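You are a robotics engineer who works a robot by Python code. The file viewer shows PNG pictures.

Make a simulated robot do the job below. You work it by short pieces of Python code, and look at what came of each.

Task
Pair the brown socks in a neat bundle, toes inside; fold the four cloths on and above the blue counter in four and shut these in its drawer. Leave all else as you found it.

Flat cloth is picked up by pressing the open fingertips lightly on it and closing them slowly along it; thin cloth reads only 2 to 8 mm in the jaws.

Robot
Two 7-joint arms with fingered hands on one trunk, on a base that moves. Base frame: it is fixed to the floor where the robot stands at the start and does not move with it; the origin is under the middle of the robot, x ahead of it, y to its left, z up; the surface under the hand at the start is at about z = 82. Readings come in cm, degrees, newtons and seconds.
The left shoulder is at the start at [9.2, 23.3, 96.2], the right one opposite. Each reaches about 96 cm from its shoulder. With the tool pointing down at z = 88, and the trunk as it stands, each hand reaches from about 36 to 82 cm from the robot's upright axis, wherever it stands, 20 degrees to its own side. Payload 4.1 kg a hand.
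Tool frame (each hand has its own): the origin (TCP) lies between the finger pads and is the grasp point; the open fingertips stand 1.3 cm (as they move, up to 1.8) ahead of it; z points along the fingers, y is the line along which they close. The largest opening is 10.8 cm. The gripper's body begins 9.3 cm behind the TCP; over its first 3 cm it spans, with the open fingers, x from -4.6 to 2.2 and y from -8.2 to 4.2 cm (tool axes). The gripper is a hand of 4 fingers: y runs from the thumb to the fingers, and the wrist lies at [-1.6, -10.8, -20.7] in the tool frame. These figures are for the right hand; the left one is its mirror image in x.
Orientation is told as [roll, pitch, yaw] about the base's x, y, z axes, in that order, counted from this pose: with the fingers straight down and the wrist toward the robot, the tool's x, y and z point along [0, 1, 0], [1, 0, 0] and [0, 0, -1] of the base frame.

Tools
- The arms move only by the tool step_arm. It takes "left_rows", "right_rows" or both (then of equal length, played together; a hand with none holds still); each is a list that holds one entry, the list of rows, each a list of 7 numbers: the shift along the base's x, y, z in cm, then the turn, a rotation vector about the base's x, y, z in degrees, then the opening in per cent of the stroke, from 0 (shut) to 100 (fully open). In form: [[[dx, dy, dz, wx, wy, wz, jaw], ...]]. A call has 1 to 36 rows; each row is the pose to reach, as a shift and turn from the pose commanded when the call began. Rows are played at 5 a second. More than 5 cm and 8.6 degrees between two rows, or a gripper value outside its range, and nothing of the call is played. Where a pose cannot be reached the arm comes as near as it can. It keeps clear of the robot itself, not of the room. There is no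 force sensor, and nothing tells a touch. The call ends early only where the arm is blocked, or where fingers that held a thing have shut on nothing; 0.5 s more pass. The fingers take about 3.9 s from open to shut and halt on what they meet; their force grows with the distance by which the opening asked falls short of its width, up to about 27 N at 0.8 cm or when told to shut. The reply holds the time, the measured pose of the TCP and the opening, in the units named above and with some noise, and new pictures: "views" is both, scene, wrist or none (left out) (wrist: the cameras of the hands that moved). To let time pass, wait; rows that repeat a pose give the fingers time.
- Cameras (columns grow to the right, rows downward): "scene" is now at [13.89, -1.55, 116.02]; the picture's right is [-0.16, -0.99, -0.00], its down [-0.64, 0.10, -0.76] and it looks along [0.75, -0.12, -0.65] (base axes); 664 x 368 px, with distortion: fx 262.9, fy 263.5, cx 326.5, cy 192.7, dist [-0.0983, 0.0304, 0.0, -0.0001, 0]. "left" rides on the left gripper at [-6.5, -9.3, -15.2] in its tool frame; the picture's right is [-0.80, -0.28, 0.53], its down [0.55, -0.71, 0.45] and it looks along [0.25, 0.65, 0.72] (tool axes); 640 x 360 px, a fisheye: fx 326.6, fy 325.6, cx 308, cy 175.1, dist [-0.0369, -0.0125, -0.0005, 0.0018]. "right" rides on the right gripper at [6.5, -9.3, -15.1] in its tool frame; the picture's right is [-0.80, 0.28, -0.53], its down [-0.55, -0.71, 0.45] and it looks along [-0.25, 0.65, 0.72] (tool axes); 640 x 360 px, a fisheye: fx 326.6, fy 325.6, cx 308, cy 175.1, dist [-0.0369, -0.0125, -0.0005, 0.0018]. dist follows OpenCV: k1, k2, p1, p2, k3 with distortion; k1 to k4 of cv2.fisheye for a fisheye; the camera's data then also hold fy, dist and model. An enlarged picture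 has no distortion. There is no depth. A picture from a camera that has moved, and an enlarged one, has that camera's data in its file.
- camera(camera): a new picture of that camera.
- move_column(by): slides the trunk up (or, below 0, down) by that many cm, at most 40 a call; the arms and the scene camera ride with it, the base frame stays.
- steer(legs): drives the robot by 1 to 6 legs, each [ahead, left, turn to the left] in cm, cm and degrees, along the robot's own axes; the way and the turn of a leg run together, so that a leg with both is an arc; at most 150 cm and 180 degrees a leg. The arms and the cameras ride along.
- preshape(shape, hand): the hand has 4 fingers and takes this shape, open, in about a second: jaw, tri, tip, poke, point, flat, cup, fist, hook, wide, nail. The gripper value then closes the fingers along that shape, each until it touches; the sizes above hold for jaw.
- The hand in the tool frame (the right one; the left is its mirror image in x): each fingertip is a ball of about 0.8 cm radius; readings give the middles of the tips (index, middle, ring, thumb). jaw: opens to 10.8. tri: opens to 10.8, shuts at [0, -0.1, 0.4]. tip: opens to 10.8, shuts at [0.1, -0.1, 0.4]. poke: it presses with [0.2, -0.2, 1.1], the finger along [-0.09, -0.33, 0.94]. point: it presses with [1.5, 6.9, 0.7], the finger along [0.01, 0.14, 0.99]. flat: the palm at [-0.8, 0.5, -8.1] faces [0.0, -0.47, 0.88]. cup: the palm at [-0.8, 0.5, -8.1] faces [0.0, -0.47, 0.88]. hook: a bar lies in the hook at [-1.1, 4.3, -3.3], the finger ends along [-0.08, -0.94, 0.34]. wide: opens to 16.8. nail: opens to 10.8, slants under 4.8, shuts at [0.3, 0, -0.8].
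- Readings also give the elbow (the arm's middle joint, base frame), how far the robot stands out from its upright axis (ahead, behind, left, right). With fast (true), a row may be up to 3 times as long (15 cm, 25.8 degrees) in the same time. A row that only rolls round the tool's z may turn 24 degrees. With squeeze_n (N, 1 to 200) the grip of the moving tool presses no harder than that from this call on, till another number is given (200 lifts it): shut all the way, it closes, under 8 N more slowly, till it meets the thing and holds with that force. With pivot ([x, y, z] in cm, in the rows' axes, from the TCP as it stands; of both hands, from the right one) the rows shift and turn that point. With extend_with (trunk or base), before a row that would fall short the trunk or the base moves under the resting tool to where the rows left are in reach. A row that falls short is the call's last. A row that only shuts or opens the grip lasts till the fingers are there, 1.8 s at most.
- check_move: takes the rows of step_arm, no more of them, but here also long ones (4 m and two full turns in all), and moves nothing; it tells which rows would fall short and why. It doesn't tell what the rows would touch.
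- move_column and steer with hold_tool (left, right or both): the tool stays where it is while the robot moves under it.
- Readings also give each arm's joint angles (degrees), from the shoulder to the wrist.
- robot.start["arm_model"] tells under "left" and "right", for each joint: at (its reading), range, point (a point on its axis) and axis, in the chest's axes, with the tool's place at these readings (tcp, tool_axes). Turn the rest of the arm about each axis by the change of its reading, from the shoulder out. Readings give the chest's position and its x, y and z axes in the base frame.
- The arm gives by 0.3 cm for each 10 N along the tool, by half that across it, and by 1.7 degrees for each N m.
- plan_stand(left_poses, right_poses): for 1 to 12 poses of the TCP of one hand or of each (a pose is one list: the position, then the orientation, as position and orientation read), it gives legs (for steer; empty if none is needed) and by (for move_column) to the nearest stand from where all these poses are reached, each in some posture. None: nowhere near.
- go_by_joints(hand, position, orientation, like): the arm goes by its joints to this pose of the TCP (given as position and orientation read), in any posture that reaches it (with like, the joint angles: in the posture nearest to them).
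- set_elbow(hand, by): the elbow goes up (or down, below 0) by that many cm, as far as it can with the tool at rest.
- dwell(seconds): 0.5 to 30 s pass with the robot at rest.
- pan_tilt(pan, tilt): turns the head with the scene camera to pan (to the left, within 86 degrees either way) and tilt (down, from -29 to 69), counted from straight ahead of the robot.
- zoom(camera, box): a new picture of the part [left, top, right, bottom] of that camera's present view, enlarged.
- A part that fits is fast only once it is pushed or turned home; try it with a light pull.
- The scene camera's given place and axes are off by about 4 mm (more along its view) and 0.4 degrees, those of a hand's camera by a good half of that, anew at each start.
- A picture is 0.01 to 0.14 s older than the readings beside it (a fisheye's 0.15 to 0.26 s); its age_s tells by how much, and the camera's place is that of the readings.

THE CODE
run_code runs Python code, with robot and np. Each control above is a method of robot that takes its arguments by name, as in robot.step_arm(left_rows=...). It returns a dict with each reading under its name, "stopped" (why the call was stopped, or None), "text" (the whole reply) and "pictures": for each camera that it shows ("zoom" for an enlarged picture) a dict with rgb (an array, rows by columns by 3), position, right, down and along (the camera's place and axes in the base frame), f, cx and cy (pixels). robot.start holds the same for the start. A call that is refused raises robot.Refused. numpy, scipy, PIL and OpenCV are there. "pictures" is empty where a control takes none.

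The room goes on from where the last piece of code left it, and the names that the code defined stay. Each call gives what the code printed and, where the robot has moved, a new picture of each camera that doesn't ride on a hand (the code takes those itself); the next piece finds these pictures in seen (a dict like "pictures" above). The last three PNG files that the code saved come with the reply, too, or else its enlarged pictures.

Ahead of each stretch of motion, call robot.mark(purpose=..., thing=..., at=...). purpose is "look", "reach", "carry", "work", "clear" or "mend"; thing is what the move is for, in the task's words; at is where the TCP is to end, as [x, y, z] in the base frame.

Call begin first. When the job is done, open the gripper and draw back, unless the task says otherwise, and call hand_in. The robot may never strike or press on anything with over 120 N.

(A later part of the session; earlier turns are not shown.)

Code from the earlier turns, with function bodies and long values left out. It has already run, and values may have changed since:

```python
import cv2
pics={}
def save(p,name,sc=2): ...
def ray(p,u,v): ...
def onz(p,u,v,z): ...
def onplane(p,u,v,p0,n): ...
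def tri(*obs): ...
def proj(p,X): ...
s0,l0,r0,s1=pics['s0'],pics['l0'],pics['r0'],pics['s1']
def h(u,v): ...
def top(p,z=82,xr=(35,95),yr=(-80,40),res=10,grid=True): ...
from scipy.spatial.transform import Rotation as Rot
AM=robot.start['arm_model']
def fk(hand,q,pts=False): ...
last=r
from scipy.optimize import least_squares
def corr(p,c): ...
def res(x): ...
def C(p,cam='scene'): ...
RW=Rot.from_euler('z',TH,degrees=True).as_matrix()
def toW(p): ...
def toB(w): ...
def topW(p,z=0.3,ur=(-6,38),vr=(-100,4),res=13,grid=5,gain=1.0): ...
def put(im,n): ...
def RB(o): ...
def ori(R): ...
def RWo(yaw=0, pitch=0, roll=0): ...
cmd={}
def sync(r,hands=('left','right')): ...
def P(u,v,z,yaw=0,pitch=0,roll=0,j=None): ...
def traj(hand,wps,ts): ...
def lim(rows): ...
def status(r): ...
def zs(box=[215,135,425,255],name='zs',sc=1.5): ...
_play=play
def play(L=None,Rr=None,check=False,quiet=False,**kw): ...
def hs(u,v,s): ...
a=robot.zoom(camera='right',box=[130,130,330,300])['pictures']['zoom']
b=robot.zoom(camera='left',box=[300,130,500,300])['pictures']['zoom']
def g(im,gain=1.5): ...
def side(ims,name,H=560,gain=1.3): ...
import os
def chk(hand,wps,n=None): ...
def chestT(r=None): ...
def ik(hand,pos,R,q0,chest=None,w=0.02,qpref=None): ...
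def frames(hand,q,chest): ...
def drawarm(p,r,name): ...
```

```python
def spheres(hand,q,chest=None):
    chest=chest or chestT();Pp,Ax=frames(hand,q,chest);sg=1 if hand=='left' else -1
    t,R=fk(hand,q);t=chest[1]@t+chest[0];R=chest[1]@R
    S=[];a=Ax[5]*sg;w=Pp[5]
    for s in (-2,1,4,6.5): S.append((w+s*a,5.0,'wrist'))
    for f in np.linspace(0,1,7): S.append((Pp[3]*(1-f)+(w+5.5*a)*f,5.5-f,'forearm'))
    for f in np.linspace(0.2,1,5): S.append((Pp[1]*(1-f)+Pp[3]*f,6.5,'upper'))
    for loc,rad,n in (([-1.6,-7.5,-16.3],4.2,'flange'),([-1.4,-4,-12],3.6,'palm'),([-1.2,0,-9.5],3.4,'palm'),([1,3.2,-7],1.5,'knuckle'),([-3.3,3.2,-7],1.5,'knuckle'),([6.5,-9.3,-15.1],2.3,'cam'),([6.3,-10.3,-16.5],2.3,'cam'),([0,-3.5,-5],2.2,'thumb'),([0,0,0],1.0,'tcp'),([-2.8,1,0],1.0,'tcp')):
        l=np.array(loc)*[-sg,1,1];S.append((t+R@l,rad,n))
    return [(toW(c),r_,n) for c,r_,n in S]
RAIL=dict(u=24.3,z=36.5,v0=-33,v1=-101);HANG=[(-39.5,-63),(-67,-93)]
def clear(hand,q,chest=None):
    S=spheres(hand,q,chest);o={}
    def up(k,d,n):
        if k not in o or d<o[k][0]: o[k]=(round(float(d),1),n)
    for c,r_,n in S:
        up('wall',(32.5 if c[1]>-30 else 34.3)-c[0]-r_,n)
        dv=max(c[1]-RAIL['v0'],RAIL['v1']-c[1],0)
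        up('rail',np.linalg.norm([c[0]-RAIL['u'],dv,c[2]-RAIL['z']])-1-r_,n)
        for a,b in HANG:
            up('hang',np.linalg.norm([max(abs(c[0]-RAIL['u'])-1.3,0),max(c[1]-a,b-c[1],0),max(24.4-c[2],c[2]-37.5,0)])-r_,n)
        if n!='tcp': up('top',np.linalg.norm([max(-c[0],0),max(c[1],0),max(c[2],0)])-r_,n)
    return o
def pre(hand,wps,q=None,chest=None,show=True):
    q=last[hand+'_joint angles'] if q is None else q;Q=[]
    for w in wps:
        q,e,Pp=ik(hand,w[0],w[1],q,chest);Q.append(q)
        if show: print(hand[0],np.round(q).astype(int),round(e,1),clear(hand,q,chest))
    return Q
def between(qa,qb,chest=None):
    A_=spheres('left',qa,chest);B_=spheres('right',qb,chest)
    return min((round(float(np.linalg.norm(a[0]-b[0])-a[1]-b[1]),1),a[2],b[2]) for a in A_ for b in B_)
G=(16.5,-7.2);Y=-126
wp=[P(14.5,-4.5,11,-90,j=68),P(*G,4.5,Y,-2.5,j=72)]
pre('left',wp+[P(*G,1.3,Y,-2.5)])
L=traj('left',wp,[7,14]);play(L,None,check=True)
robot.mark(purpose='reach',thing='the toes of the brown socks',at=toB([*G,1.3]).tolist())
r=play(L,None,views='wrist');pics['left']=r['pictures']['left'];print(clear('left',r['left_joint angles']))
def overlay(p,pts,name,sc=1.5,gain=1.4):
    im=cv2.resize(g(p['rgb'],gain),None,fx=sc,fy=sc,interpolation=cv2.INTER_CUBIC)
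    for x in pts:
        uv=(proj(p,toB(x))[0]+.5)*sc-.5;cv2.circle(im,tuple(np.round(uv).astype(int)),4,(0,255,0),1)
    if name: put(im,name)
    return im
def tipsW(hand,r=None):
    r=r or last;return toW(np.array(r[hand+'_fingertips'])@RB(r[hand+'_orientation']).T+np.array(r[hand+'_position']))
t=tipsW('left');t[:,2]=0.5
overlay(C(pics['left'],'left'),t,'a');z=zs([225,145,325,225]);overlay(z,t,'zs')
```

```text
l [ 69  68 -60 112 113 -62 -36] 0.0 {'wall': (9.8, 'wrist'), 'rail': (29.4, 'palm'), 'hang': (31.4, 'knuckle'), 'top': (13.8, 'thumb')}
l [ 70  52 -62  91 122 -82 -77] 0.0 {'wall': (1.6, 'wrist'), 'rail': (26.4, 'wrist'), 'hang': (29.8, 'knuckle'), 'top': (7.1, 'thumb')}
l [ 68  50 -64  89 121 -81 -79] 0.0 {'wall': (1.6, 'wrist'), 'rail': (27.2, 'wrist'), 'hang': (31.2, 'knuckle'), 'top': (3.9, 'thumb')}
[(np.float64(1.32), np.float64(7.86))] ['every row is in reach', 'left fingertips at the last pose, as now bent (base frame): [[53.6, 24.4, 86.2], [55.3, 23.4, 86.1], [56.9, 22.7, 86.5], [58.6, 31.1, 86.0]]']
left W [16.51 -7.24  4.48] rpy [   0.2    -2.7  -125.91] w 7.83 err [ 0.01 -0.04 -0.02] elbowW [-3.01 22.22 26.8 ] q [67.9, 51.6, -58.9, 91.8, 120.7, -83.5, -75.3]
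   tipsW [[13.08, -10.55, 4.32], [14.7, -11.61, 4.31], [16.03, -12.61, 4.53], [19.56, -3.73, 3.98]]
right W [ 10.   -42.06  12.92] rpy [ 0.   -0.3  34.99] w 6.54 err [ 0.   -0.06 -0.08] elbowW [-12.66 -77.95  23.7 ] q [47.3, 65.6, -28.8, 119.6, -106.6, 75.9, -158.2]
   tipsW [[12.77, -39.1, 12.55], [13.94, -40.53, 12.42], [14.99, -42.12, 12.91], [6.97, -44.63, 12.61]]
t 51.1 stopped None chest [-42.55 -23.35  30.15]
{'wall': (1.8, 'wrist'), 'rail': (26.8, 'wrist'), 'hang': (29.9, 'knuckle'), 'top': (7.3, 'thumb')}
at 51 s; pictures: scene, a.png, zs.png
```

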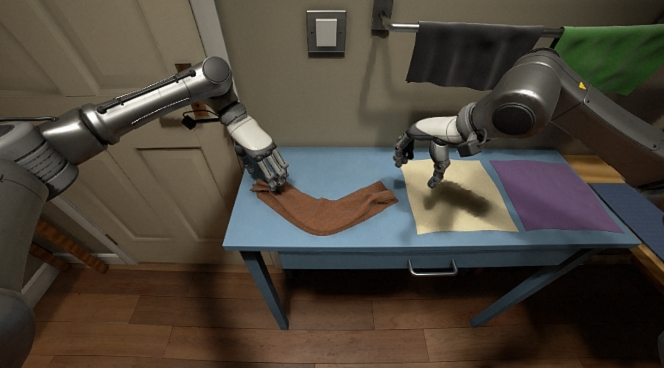

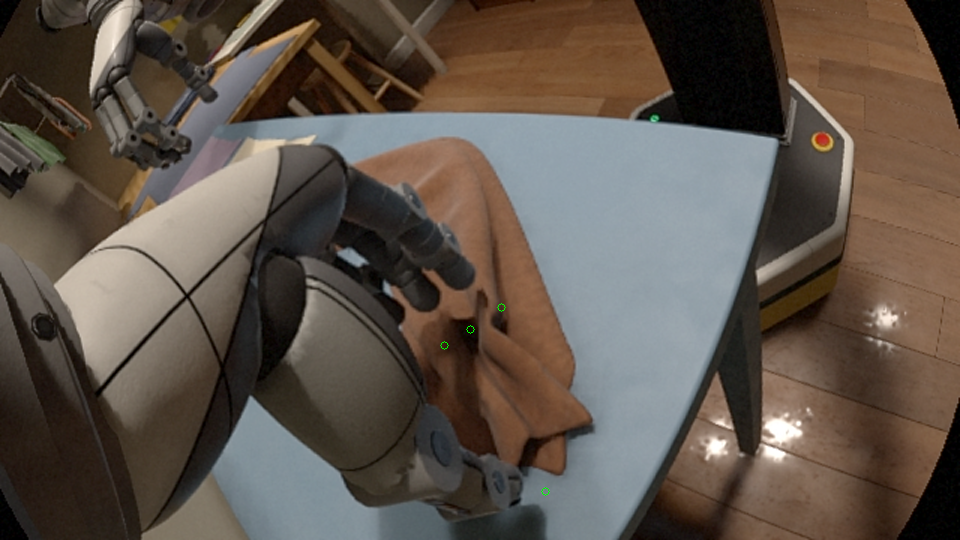

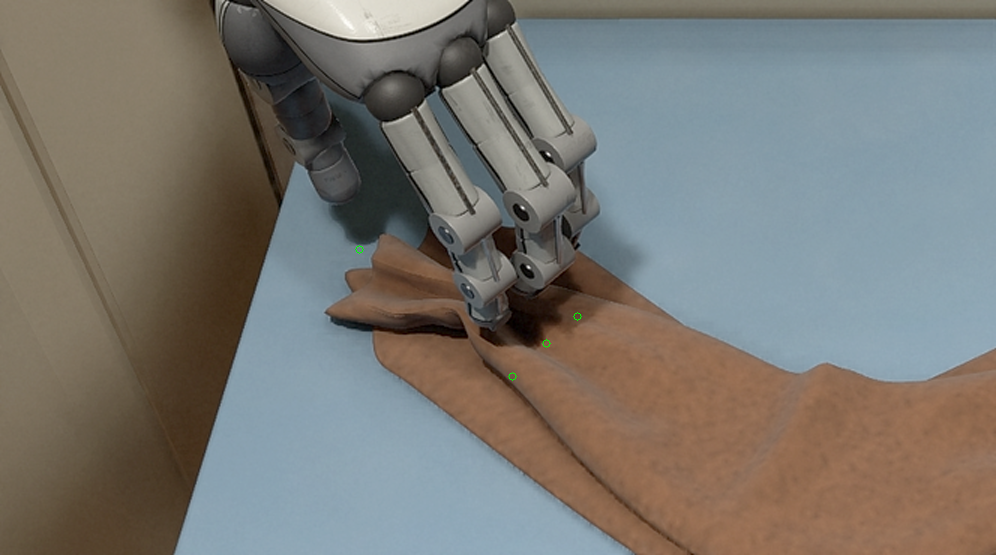

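```python
def hd(y): return np.array([np.cos(np.radians(y)),np.sin(np.radians(y))])
G=np.array([16.45,-7.15])
def rows_from(hand,poses):
    p0,Rr,j=cmd[hand];out=[]
    for w in poses:
        j=j if w[2] is None else w[2]
        out.append(np.r_[w[0]-p0,Rot.from_matrix(w[1]@Rr.T).as_rotvec(degrees=True),j])
    return np.array(out)
ps=[P(*G,z,Y,-2.5) for z in (3.6,2.4,1.6,1.28)]
for f in np.linspace(0,1,17)[1:]:
    ps.append(P(*(G+hd(Y)*3.6*f),1.28-0.05*f,Y,-2.5-3*f,j=72*(1-f)))
ps+=[ps[-1]]*2
r=play(rows_from('left',ps),None,views='wrist');save(r['pictures']['left'],'a',1.5)
print(r['left_fingertips'])
z=zs([225,145,345,240])
```

```text
left W [ 14.43 -10.09   1.38] rpy [   0.     -5.4  -125.81] w 1.03 err [ 0.09 -0.02  0.15] elbowW [-3.08 21.73 24.6 ] q [65.2, 49.7, -60.1, 94.2, 120.1, -79.2, -74.3]
   tipsW [[12.78, -10.86, 1.09], [14.52, -11.66, 1.18], [16.01, -12.45, 1.45], [14.48, -9.63, 1.24]]
right W [  9.98 -42.07  12.93] rpy [ 0.   -0.3  34.99] w 6.54 err [-0.02 -0.07 -0.07] elbowW [-12.66 -77.95  23.7 ] q [47.4, 65.5, -28.8, 119.5, -106.5, 75.9, -158.3]
   tipsW [[12.74, -39.11, 12.56], [13.91, -40.54, 12.43], [14.97, -42.13, 12.92], [6.94, -44.64, 12.62]]
t 56.0 stopped None chest [-42.61 -23.35  30.13]
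[[-0.88, 1.55, 0.44], [1.0, 1.2, 0.31], [2.67, 0.99, 0.02], [-0.22, -0.41, 0.1]]
at 56 s; pictures: scene, a.png, zs.png
```

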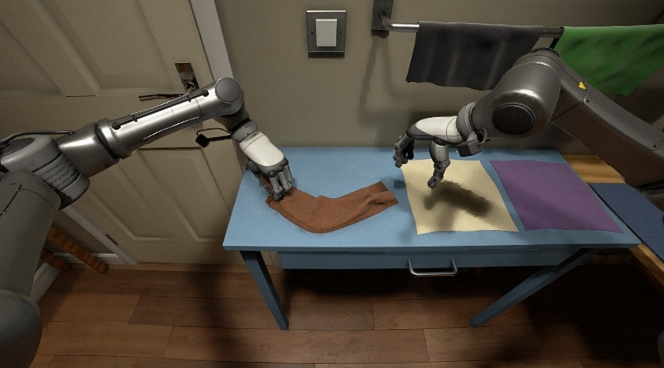

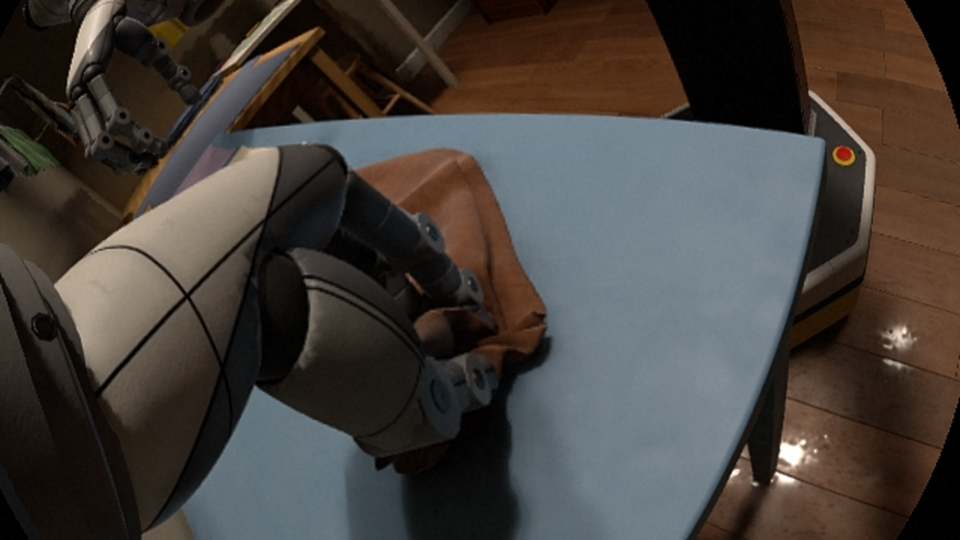

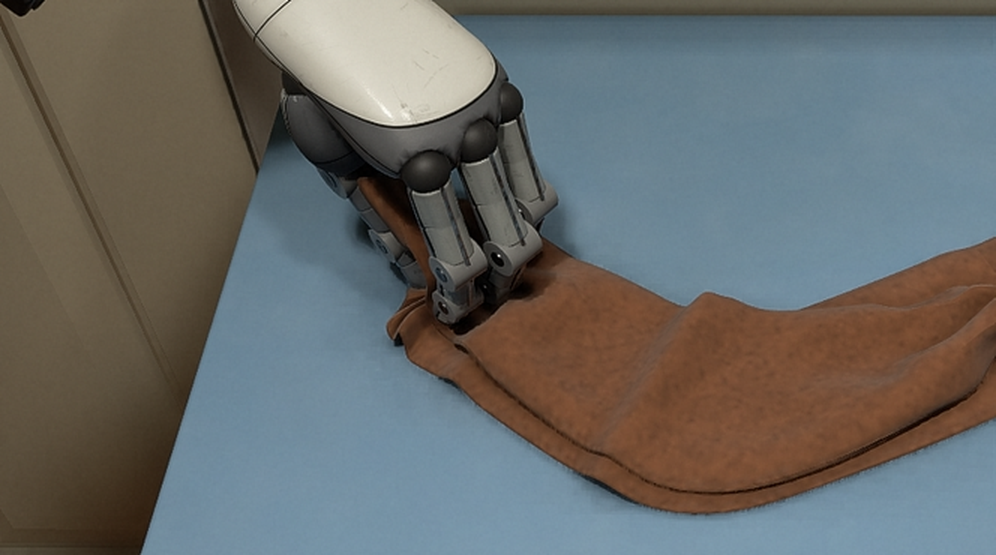

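```python
G1=G+hd(Y)*3.6
robot.mark(purpose='work',thing='the toes of the brown socks',at=toB([8,-21,4]).tolist())
L=traj('left',[P(*(G1+hd(Y)*1.5),5.5,-122,5)],[5])
r=play(L,None,views='wrist');pics['left']=r['pictures']['left']
a=robot.zoom(camera='left',box=[220,130,420,340])['pictures']['zoom']
b=robot.zoom(camera='scene',box=[245,150,335,235])['pictures']['zoom']
c=robot.camera(camera='right')['pictures']['right']
side([a['rgb'],b['rgb']],'a');save(c,'b',1.5)
```

```text
left W [ 13.51 -11.3    5.52] rpy [   0.      4.8  -121.81] w 0.76 err [ 0.06 -0.02  0.02] elbowW [-2.63 22.06 28.3 ] q [70.7, 52.2, -62.2, 105.3, 112.7, -76.1, -58.7]
   tipsW [[12.01, -11.98, 4.98], [13.74, -12.82, 5.11], [15.35, -13.5, 5.48], [13.54, -10.83, 5.45]]
right W [ 10.01 -42.07  12.92] rpy [ 0.   -0.3  34.99] w 6.54 err [ 0.01 -0.07 -0.08] elbowW [-12.66 -77.95  23.7 ] q [47.4, 65.5, -28.8, 119.6, -106.5, 75.9, -158.2]
   tipsW [[12.77, -39.11, 12.55], [13.94, -40.54, 12.42], [15.0, -42.14, 12.91], [6.97, -44.64, 12.61]]
t 57.8 stopped None chest [-42.56 -23.37  30.12]
at 58 s; pictures: scene, a.png, b.png
```

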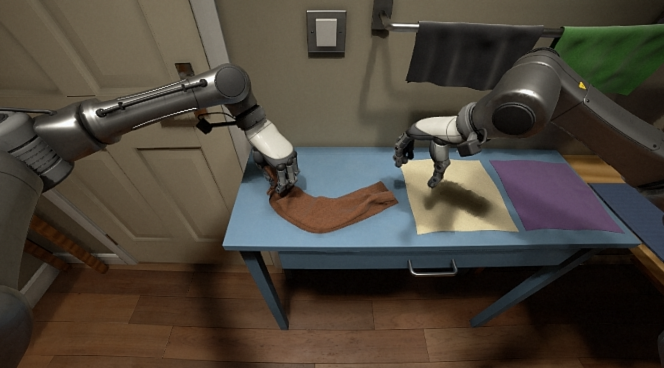

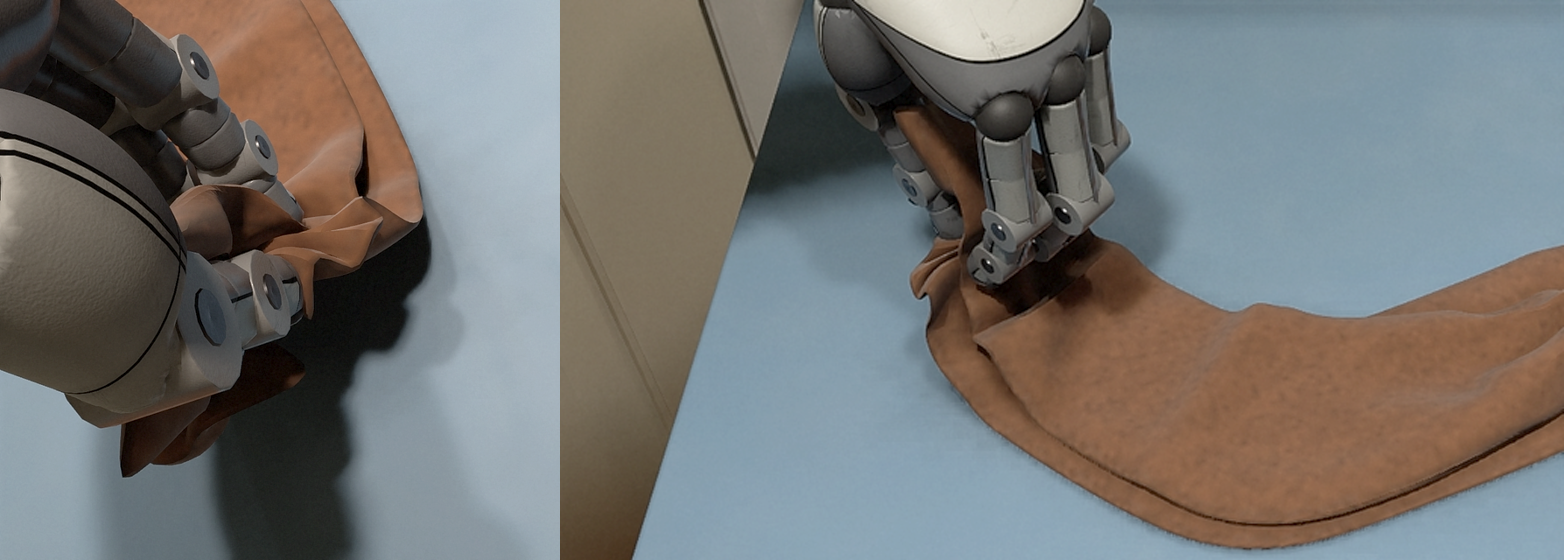

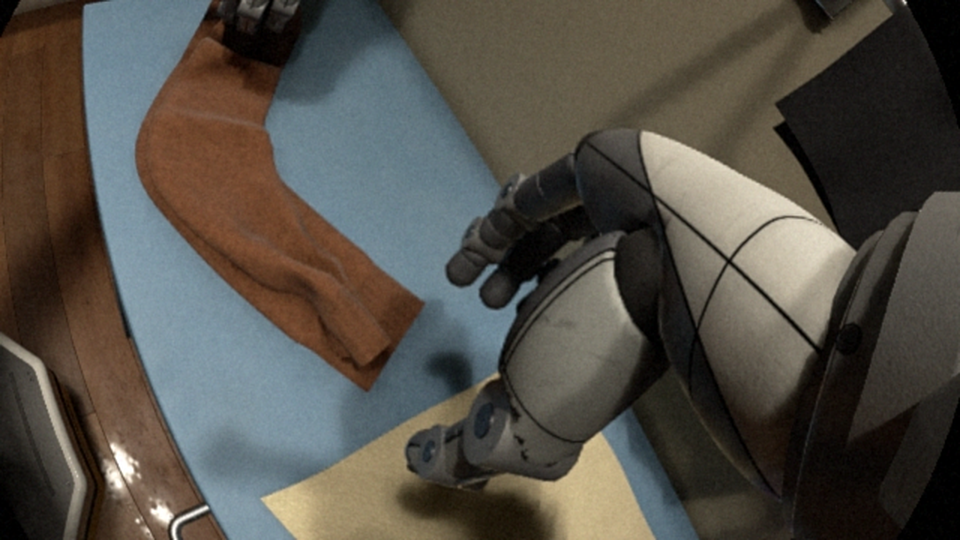

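```python
wp=[P(11.8,-13.8,5.6,-120,22),P(10.0,-16.2,3.8,-118,38)]
pre('left',wp)
L=traj('left',wp,[4,8]);play(L,None,check=True)
r=play(L,None,views='wrist');pics['left']=r['pictures']['left']
a=robot.zoom(camera='left',box=[200,100,440,340])['pictures']['zoom']
b=robot.zoom(camera='scene',box=[245,150,345,245])['pictures']['zoom']
c=robot.zoom(camera='right',box=[60,0,280,200])['pictures']['zoom']
side([a['rgb'],b['rgb'],c['rgb']],'a',H=500)
```

```text
l [ 73  46 -64 114  95 -83 -39] 0.0 {'wall': (11.2, 'wrist'), 'rail': (17.5, 'wrist'), 'hang': (23.0, 'wrist'), 'top': (9.3, 'thumb')}
l [ 73  36 -69 118  81 -95 -25] 0.0 {'wall': (16.1, 'wrist'), 'rail': (14.2, 'wrist'), 'hang': (17.0, 'wrist'), 'top': (5.8, 'knuckle')}
[(np.float64(1.07), np.float64(5.21))] ['every row is in reach', 'left fingertips at the last pose, as now bent (base frame): [[50.1, 17.3, 84.6], [51.9, 16.8, 84.7], [53.5, 16.2, 85.2], [51.2, 18.2, 85.9]]']
left W [ 10.04 -16.28   3.74] rpy [   0.2    37.9  -117.81] w 0.3 err [ 0.04 -0.08 -0.06] elbowW [ 2.28 12.85 31.5 ] q [82.8, 39.7, -80.1, 118.7, 85.2, -83.1, -22.8]
   tipsW [[8.82, -16.42, 2.74], [10.69, -17.25, 2.81], [12.26, -17.97, 3.39], [10.13, -15.76, 3.88]]
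right W [ 10.   -42.12  12.9 ] rpy [ 0.   -0.3  34.99] w 6.54 err [ 0.   -0.12 -0.1 ] elbowW [-12.66 -77.95  23.7 ] q [47.5, 65.5, -28.8, 119.5, -106.5, 76.0, -158.2]
   tipsW [[12.77, -39.16, 12.53], [13.94, -40.59, 12.4], [14.99, -42.19, 12.89], [6.97, -44.69, 12.59]]
t 60.7 stopped None chest [-42.57 -23.42  30.04]
at 61 s; pictures: scene, a.png
```

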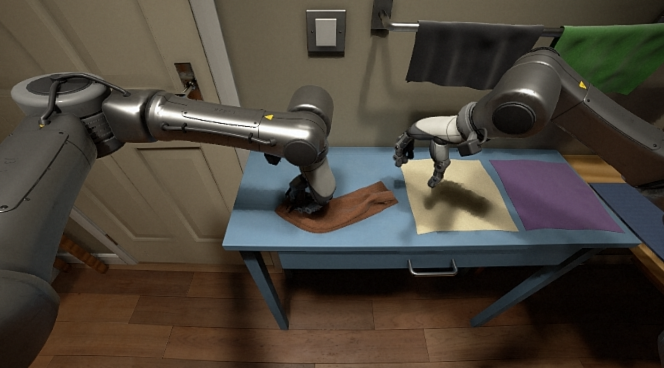

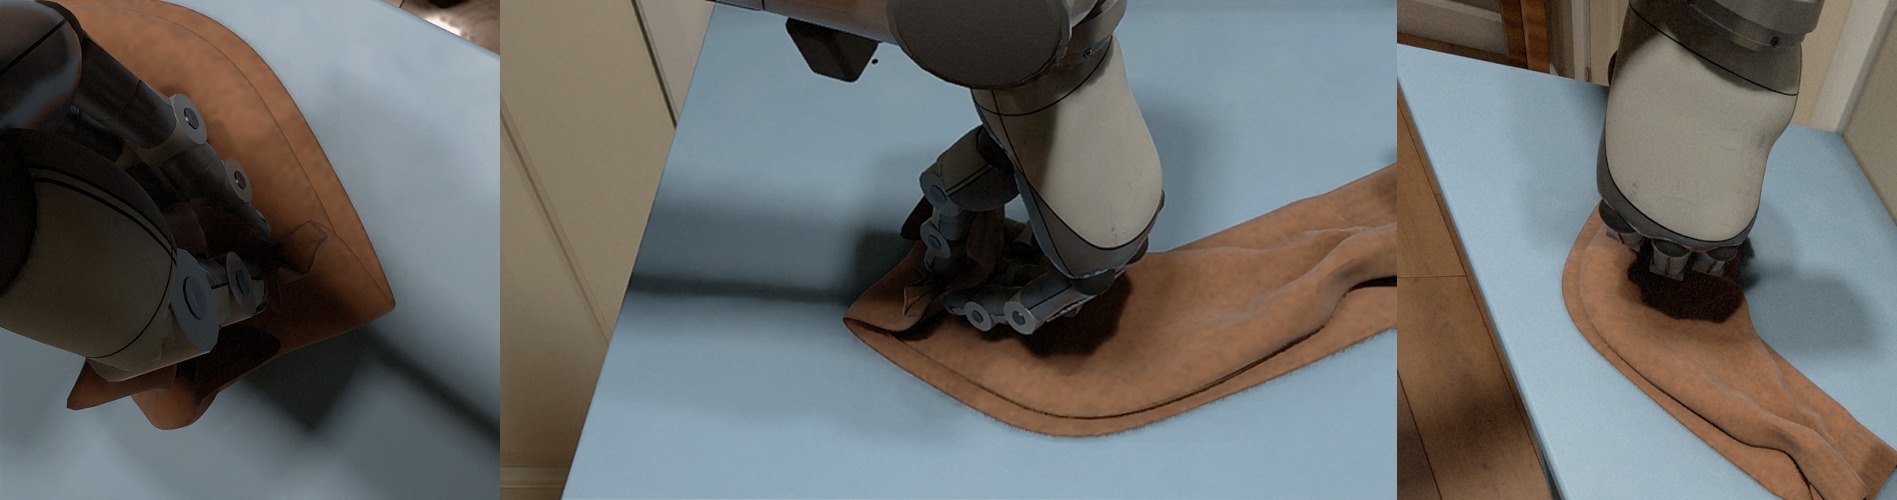

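```python
def byfinger(F,yaw,pitch,j,roll=0,digit=1):
    """TCP pose for which the fingertip (digit=1) or the thumb tip (digit=-1) is at F (counter frame)"""
    R=RWo(yaw,pitch,roll);hw=0.8+5.4*j/100
    return [toB(F)-R@np.array([0,digit*hw,0.4 if digit>0 else 0.3]),R,j]
robot.mark(purpose='clear',thing='the toes of the brown socks',at=toB([8,-22,11]).tolist())
F0=np.array([9.55,-16.8,2.85])
wp=[byfinger(F0+[-0.4,-0.8,-0.1],-118,38,12),byfinger(F0+[-2.3,-5.0,0],-116,36,45),byfinger(F0+[-3.3,-8,1.5],-114,30,62),P(10,-18,13,-112,5,j=72)]
pre('left',wp)
L=traj('left',wp,[3,10,14,20]);play(L,None,check=True)
r=play(L,None,views='wrist');pics['left']=r['pictures']['left']
a=robot.zoom(camera='left',box=[240,100,480,340])['pictures']['zoom']
b=robot.zoom(camera='scene',box=[245,160,375,250])['pictures']['zoom']
c=robot.zoom(camera='right',box=[60,0,280,200])['pictures']['zoom']
side([a['rgb'],b['rgb'],c['rgb']],'a',H=500)
put(topW(C(b),1.5,ur=(-2,24),vr=(-42,-4),res=22,gain=1.4),'top')
```

```text
l [ 83  39 -80 118  86 -83 -22] 0.0 {'wall': (16.5, 'wrist'), 'rail': (14.0, 'wrist'), 'hang': (16.6, 'wrist'), 'top': (6.0, 'knuckle')}
l [ 85  36 -79 118  88 -83 -18] 0.0 {'wall': (17.3, 'wrist'), 'rail': (12.8, 'wrist'), 'hang': (15.3, 'wrist'), 'top': (7.4, 'knuckle')}
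l [ 86  37 -77 117  92 -78 -17] 0.0 {'wall': (16.8, 'wrist'), 'rail': (11.8, 'wrist'), 'hang': (15.2, 'wrist'), 'top': (9.7, 'knuckle')}
l [ 86  53 -71 114 117 -63 -39] 0.0 {'wall': (10.8, 'wrist'), 'rail': (18.4, 'flange'), 'hang': (19.3, 'knuckle'), 'top': (16.1, 'thumb')}
[(np.float64(1.61), np.float64(5.21))] ['every row is in reach', 'left fingertips at the last pose, as now bent (base frame): [[50.3, 15.1, 94.5], [52.2, 14.8, 94.5], [54.0, 14.8, 94.9], [51.4, 16.6, 94.8]]']
left W [ 10.06 -18.02  12.91] rpy [   0.3     4.9  -111.91] w 7.98 err [ 0.06 -0.02 -0.09] elbowW [-1.29 20.15 30.7 ] q [75.5, 50.2, -57.6, 114.7, 109.5, -73.1, -34.5]
   tipsW [[7.41, -21.93, 12.05], [9.22, -22.57, 12.14], [10.88, -23.41, 12.45], [12.29, -13.91, 13.04]]
right W [ 10.   -42.08  12.91] rpy [ 0.   -0.3  34.99] w 6.54 err [-0.   -0.08 -0.09] elbowW [-12.66 -77.95  23.7 ] q [47.4, 65.6, -28.8, 119.5, -106.4, 76.0, -158.2]
   tipsW [[12.76, -39.12, 12.54], [13.93, -40.55, 12.41], [14.99, -42.14, 12.9], [6.96, -44.65, 12.6]]
t 65.2 stopped None chest [-42.57 -23.36  30.04]
at 65 s; pictures: scene, a.png, top.png
```

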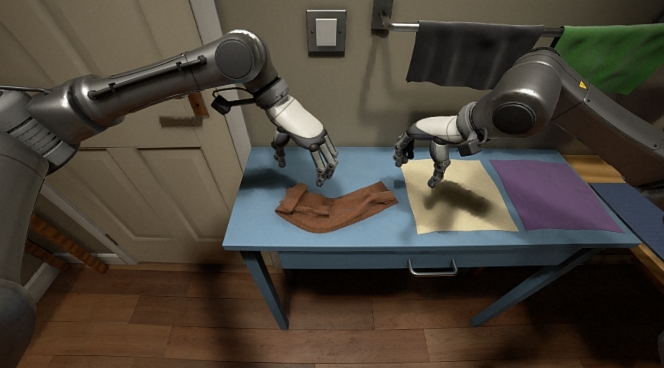

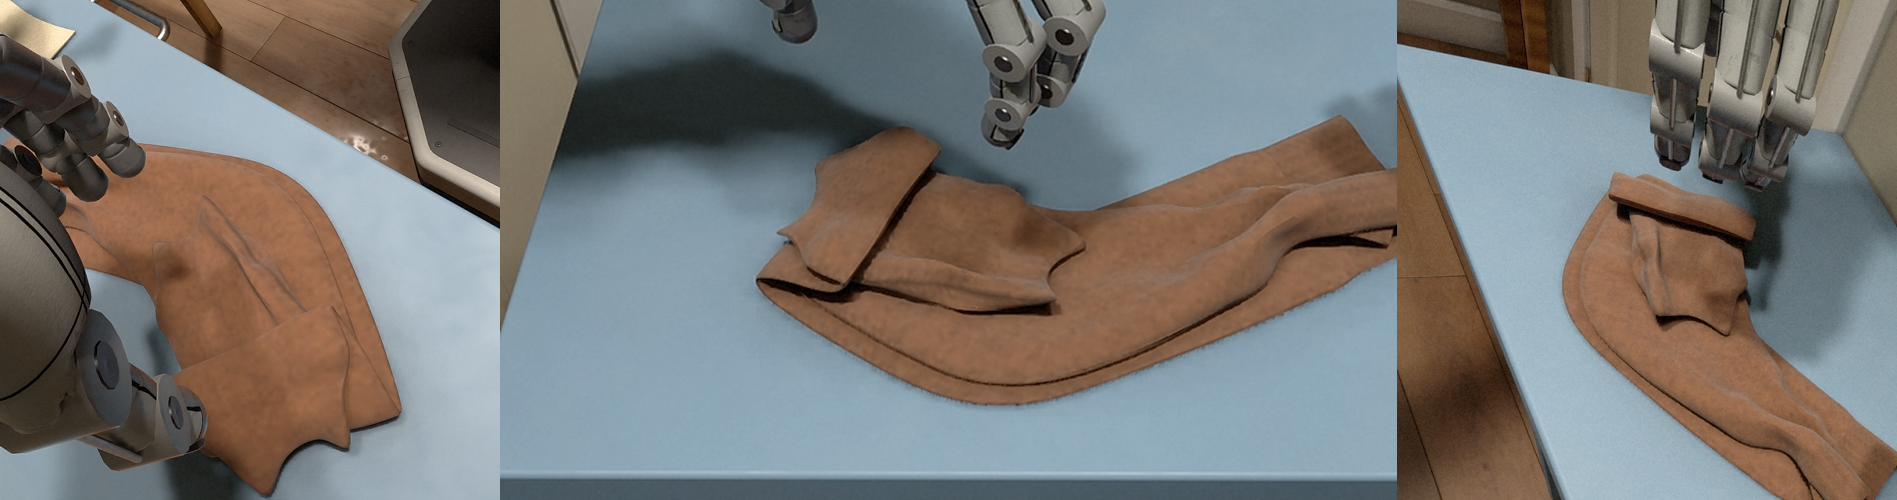

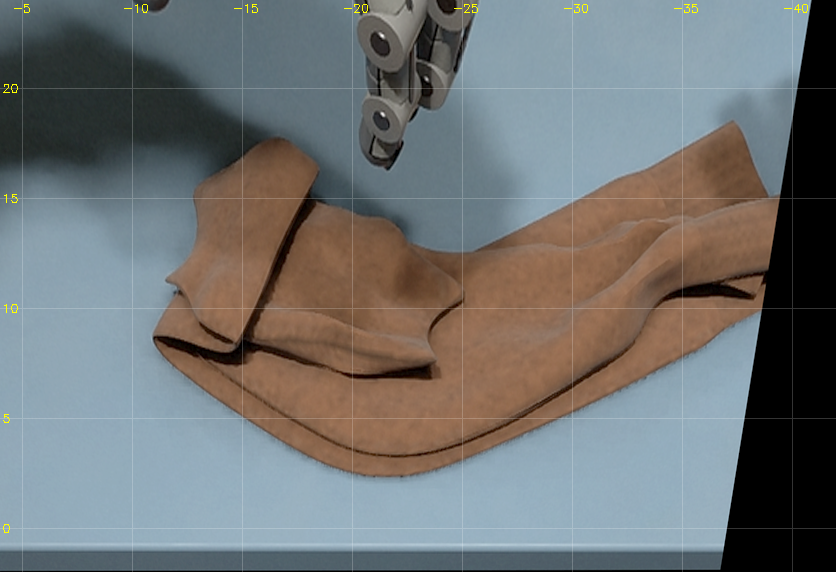

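```python
A_=C(a,'left');B_=C(b);C_=C(c,'right')
def sidepx(ims,k,x,y,H):
    off=0
    for i in ims[:k]: off+=int(i.shape[1]*H/i.shape[0])
    s=H/ims[k].shape[0];return ((x-off+.5)/s-.5,(y+.5)/s-.5)
I=[a['rgb'],b['rgb'],c['rgb']]
def t3(n,*o):
    x,e=tri(*[((A_,B_,C_)[k],*sidepx(I,k,xx,yy,500)) for k,xx,yy in o]);print(n,toW(x),e)
t3('rear fold near corner',(0,400,412),(1,757,281))
t3('low toe near tip',(0,348,446),(1,778,232))
t3('low toe far tip',(0,268,495),(1,817,167))
t3('Z crease near',(0,338,308),(1,848,284),(2,1610,197))
t3('upper toe near',(0,204,196),(1,1054,302),(2,1657,320))
t3('upper toe far',(0,155,243),(1,1085,245),(2,1729,334))
t3('cuff far',(1,1341,116),(1,1341,116),(2,1896,440)) if 0 else None
```

```text
rear fold near corner [  9.04 -10.93   0.95] [0.08, 0.08]
low toe near tip [ 11.51 -11.58   1.3 ] [0.08, 0.08]
low toe far tip [ 15.55 -12.82   1.13] [0.05, 0.05]
Z crease near [  7.32 -15.04   2.73] [0.13, 0.15, 0.04]
upper toe near [  6.99 -23.93   2.02] [0.12, 0.22, 0.16]
upper toe far [ 10.93 -25.17   1.14] [0.06, 0.09, 0.09]
at 65 s; pictures: none, as the robot has not moved
```

```python
def pinch_poses(F,yaw,j0,zf,zt,maxp=14,jend=0,n=None,move=0.0):
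    n=n or int(np.ceil((j0-jend)/4.6));out=[]
    for j in np.linspace(j0,jend,n+1):
        je=max(j,7);gap=1.6+10.8*je/100
        p=-min(np.degrees(np.arcsin(np.clip((zf-zt+0.1)/gap,-1,1))),maxp)
        f=np.array(F[:2])-hd(yaw)*move*(j0-j)/j0
        w=byfinger([*f,zf],yaw,p,je);w[2]=j;out.append(w)
    return out
def raised(w,dz,j=None): return [w[0]+[0,0,dz],w[1],w[2] if j is None else j]
Y=-119
pp=pinch_poses((9.6,-17.1),Y,55,1.3,0.78)
robot.mark(purpose='reach',thing='the folded toe end of the brown socks',at=pp[0][0].tolist())
pre('left',[raised(pp[0],4),pp[0],pp[-1]])
L=traj('left',[raised(pp[0],4),pp[0]],[6,10])
L=np.vstack([L,rows_from('left',pp[1:]+[pp[-1]]*2)]);play(L,None,check=True)
r=play(L,None,views='wrist');print(r['left_fingertips'])
def look3(bl=[220,130,440,350],bs=[245,160,375,250],br=[60,0,280,200],H=500):
    global a,b,c,A_,B_,C_,I
    a=robot.zoom(camera='left',box=bl)['pictures']['zoom']
    b=robot.zoom(camera='scene',box=bs)['pictures']['zoom']
    c=robot.zoom(camera='right',box=br)['pictures']['zoom']
    A_=C(a,'left');B_=C(b);C_=C(c,'right');I=[a['rgb'],b['rgb'],c['rgb']]
    side(I,'a',H=H)
look3()
```

```text
l [ 68  52 -61 105 119 -71 -59] 0.0 {'wall': (7.1, 'wrist'), 'rail': (24.2, 'wrist'), 'hang': (25.2, 'knuckle'), 'top': (7.9, 'thumb')}
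l [ 65  51 -63 104 116 -69 -62] 0.0 {'wall': (7.1, 'wrist'), 'rail': (25.2, 'wrist'), 'hang': (27.2, 'knuckle'), 'top': (3.9, 'thumb')}
l [ 64  50 -63 102 125 -66 -68] 0.0 {'wall': (7.1, 'wrist'), 'rail': (25.9, 'wrist'), 'hang': (26.4, 'knuckle'), 'top': (3.2, 'thumb')}
[(np.float64(1.82), np.float64(2.75))] ['every row is in reach', 'left fingertips at the last pose, as now bent (base frame): [[49.0, 14.0, 84.0], [50.7, 13.4, 84.1], [52.4, 12.7, 84.4], [53.4, 21.9, 82.0]]']
left W [ 10.22 -16.01   1.45] rpy [   0.    -14.2  -118.91] w 1.06 err [0.02 0.01 0.05] elbowW [-4.44 22.13 20.6 ] q [58.3, 48.1, -54.4, 102.5, 119.5, -70.7, -64.0]
   tipsW [[8.7, -16.97, 1.53], [10.39, -17.8, 1.36], [12.09, -18.13, 1.6], [10.27, -15.48, 1.24]]
right W [  9.99 -42.07  12.93] rpy [ 0.   -0.3  34.99] w 6.54 err [-0.01 -0.07 -0.07] elbowW [-12.66 -77.95  23.7 ] q [47.4, 65.5, -28.9, 119.5, -106.6, 75.9, -158.3]
   tipsW [[12.75, -39.11, 12.56], [13.92, -40.54, 12.43], [14.98, -42.13, 12.92], [6.95, -44.64, 12.62]]
t 70.7 stopped None chest [-42.61 -23.36  30.14]
[[-0.87, 1.55, 0.31], [1.01, 1.42, 0.45], [2.66, 0.97, 0.09], [-0.22, -0.52, 0.08]]
at 71 s; pictures: scene, a.png
```

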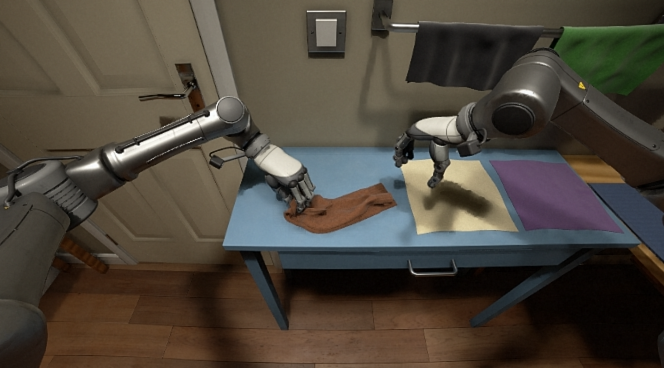

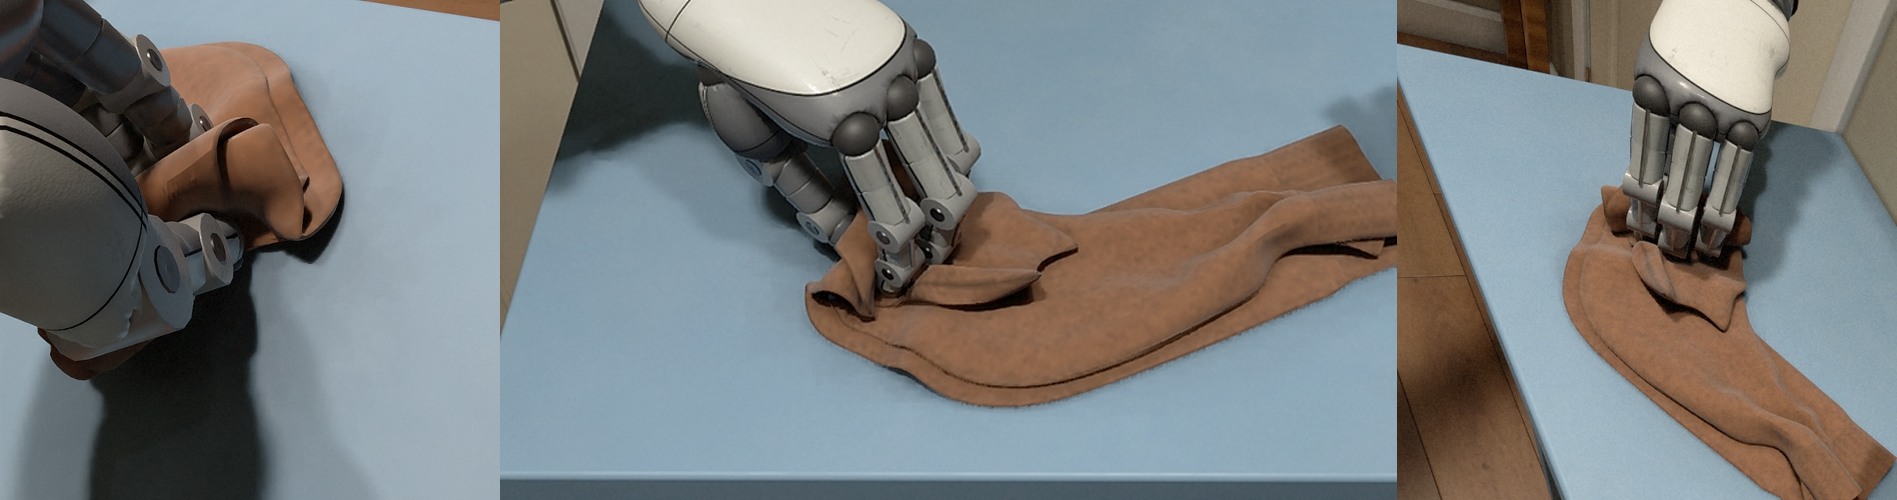

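```python
robot.mark(purpose='work',thing='the brown socks',at=toB([9.8,-26.3,4]).tolist())
wp=[P(10.1,-17.2,4.6,-110,-2,-7),P(9.8,-21.5,7.0,-92,16,-12),P(9.8,-25.0,5.8,-74,32,-5),P(10.1,-26.8,4.0,-66,40,0)]
pre('left',wp+[byfinger([13.5,-35,4.5],-64,32,60)])
Q=pre('left',wp+[byfinger([13.5,-35,4.5],-64,32,60)],show=False);print([between(q,last['right_joint angles']) for q in Q])
L=traj('left',wp,[4,9,14,18]);play(L,None,check=True)
```

```text
l [ 63  45 -54 107 109 -75 -40] 0.0 {'wall': (7.9, 'wrist'), 'rail': (21.9, 'wrist'), 'hang': (23.0, 'palm'), 'top': (7.2, 'thumb')}
l [ 69  36 -56 108  94 -85  -5] 0.0 {'wall': (9.7, 'wrist'), 'rail': (13.3, 'wrist'), 'hang': (17.0, 'palm'), 'top': (10.5, 'thumb')}
l [ 72  26 -60 105  81 -97  17] 0.0 {'wall': (12.0, 'wrist'), 'rail': (7.8, 'wrist'), 'hang': (10.8, 'wrist'), 'top': (8.3, 'knuckle')}
l [  73   19  -63   98   77 -103   23] 0.0 {'wall': (13.7, 'wrist'), 'rail': (7.3, 'wrist'), 'hang': (6.5, 'wrist'), 'top': (5.8, 'knuckle')}
l [ 77  16 -61  93  76 -97  24] 0.0 {'wall': (13.0, 'wrist'), 'rail': (4.1, 'wrist'), 'hang': (4.4, 'wrist'), 'top': (9.7, 'knuckle')}
[(17.0, 'knuckle', 'knuckle'), (11.0, 'palm', 'knuckle'), (7.2, 'palm', 'knuckle'), (3.4, 'flange', 'knuckle'), (0.9, 'palm', 'knuckle')]
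[(np.float64(1.14), np.float64(5.6))] ['every row is in reach', 'left fingertips at the last pose, as now bent (base frame): [[52.7, 6.1, 84.7], [54.2, 7.2, 84.8], [55.5, 8.2, 85.2], [52.5, 7.6, 86.2]]']
at 71 s; pictures: scene
```

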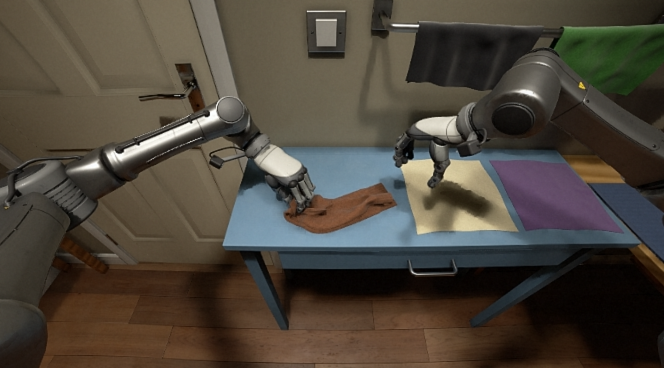

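```python
Rr=traj('right',[P(7,-57,13,35),P(7,-57,13,35)],[10,18])
play(L,Rr,check=True)
r=play(L,Rr);print(clear('left',r['left_joint angles']))
look3(bl=[200,100,440,340],bs=[280,150,420,250],br=[60,0,280,200])
```

```text
[(np.float64(1.14), np.float64(5.6)), (np.float64(2.13), np.float64(0.0))] ['right hand would fall short: row 7, 8, 9, 10, 11, 12, 13, 14, 15, 16, 17, 18 (row 7: joint 7 at its end (1 is at the shoulder); short by 0.9 cm and 2.0 degrees; another posture of the arm reaches the last pose; with extend_with the robot looks for a place from which the rows are in reach)', 'left fingertips at the last pose, as now bent (base frame): [[52.7, 6.1, 84.7], [54.2, 7.2, 84.8], [55.5, 8.2, 85.2], [52.5, 7.6, 86.2]]', 'right fingertips at the last pose, as now bent (base frame): [[56.5, -19.6, 94.5], [57.9, -20.9, 94.4], [59.1, -22.3, 94.9], [51.6, -26.0, 94.6]]']
left W [  9.91 -19.61   6.37] rpy [-11.6    8.7  -99.41] w 0.95 err [-0.19  7.19  2.37] elbowW [ 0.12 17.41 28.7 ] q [75.1, 45.1, -66.2, 108.9, 106.4, -70.3, -20.5]
   tipsW [[9.1, -20.76, 5.89], [10.56, -20.99, 5.54], [12.38, -20.84, 5.69], [9.78, -18.95, 6.37]]
right W [  7.57 -53.38  12.89] rpy [-0.3  -0.4  33.09] w 6.54 err [ 0.57  3.62 -0.11] elbowW [-24.48 -84.08  31.8 ] q [34.1, 88.5, -26.9, 118.7, -91.3, 56.9, -172.1]
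   tipsW [[10.43, -50.51, 12.52], [11.56, -51.98, 12.4], [12.55, -53.61, 12.9], [4.45, -55.84, 12.57]]
t 74.0 stopped None chest [-42.6  -23.45  30.09]
{'wall': (9.1, 'wrist'), 'rail': (17.2, 'wrist'), 'hang': (19.3, 'palm'), 'top': (9.8, 'thumb')}
at 75 s; pictures: scene, a.png
```

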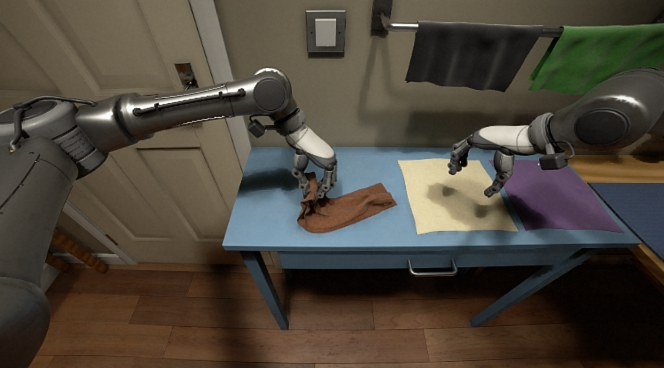

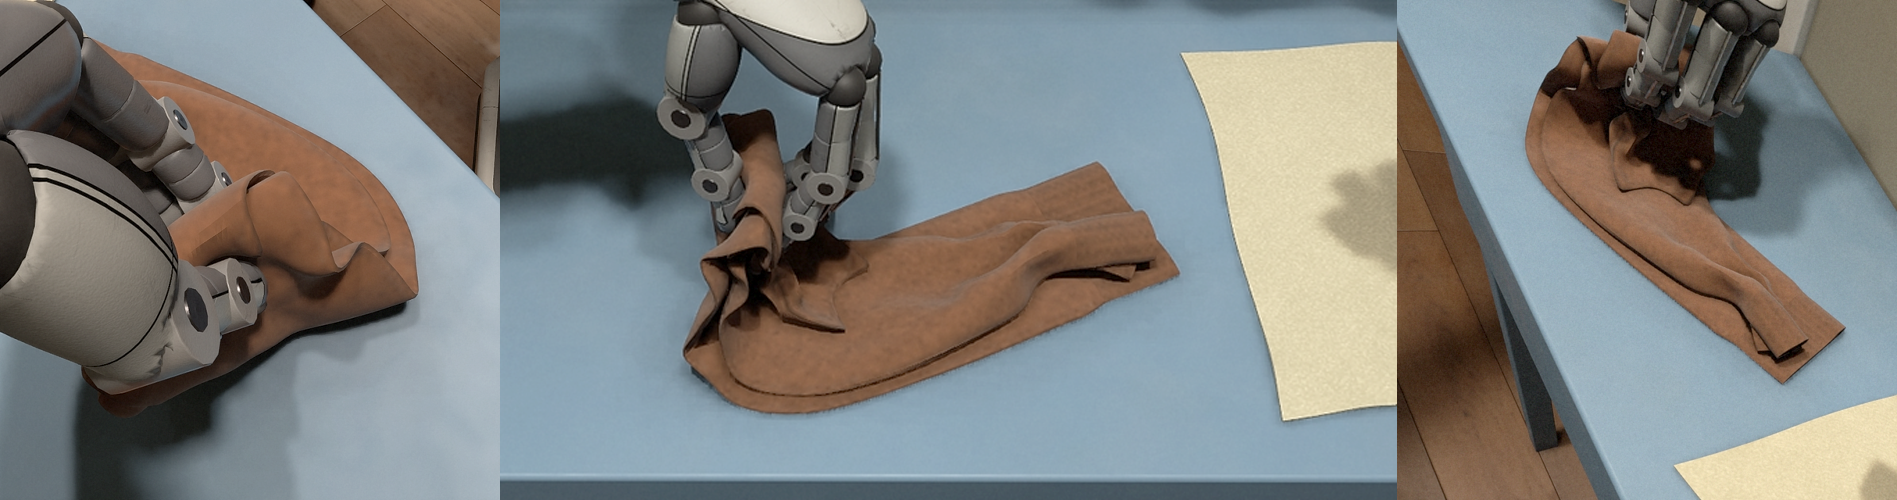

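```python
print([l for l in r['text'].split('\n') if 'row' in l or 'command' in l])
sync(last)
def play(L=None,Rr=None,check=False,quiet=False,force=False,**kw):
    a_={}
    if L is not None:a_['left_rows']=[np.round(L,3).tolist()]
    if Rr is not None:a_['right_rows']=[np.round(Rr,3).tolist()]
    t=robot.check_move(**a_)['text']
    ok='every row is in reach' in t
    if check or (not ok and not force):
        print([tuple(map(float,lim(x))) for x in (L,Rr) if x is not None],[l for l in t.split('\n') if 'fingertips' not in l])
        if check: return
        raise RuntimeError('not in reach')
    r=_play(L,Rr,False,quiet,**kw)
    hs_=[k for k,x in (('left',L),('right',Rr)) if x is not None]
    if r['stopped'] or 'short' in r['text']:
        print('RESYNC',[l for l in r['text'].split('\n') if 'row' in l]);sync(r,hs_)
    return r
wp=[P(9.8,-22.5,6.9,-88,20,-10),P(9.8,-25.2,5.8,-75,32,-5),P(10.1,-27.0,4.0,-67,40,0)]
L=traj('left',wp,[4,8,12])
r=play(L,None);print(clear('left',r['left_joint angles']))
look3(bl=[200,100,440,340],bs=[280,150,420,250],br=[60,0,280,200])
```

```text
['right hand out of reach, approached as far as the arm can: row 7 (row 7: joint 7 at its end (1 is at the shoulder); short by 0.9 cm and 2.0 degrees)']
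left W [ 10.12 -27.08   4.04] rpy [  0.3   39.9  -67.01] w 0.3 err [ 0.02 -0.08  0.04] elbowW [ 4.4   1.92 32.9 ] q [89.7, 24.5, -82.7, 99.4, 91.0, -82.7, 24.4]
   tipsW [[8.86, -28.12, 3.07], [11.21, -27.26, 2.8], [12.78, -26.39, 3.55], [9.71, -26.55, 4.31]]
right W [  7.59 -53.39  12.92] rpy [-0.4  -0.2  33.09] w 6.54 err [ 0.02 -0.01  0.03] elbowW [-24.27 -84.01  31.8 ] q [34.6, 88.4, -27.2, 118.8, -91.5, 57.3, -171.9]
   tipsW [[10.45, -50.53, 12.54], [11.57, -51.99, 12.42], [12.57, -53.62, 12.92], [4.47, -55.86, 12.62]]
t 77.4 stopped None chest [-42.59 -23.53  30.1 ]
{'wall': (14.2, 'wrist'), 'rail': (7.3, 'wrist'), 'hang': (6.6, 'wrist'), 'top': (6.1, 'knuckle')}
at 79 s; pictures: scene, a.png
```

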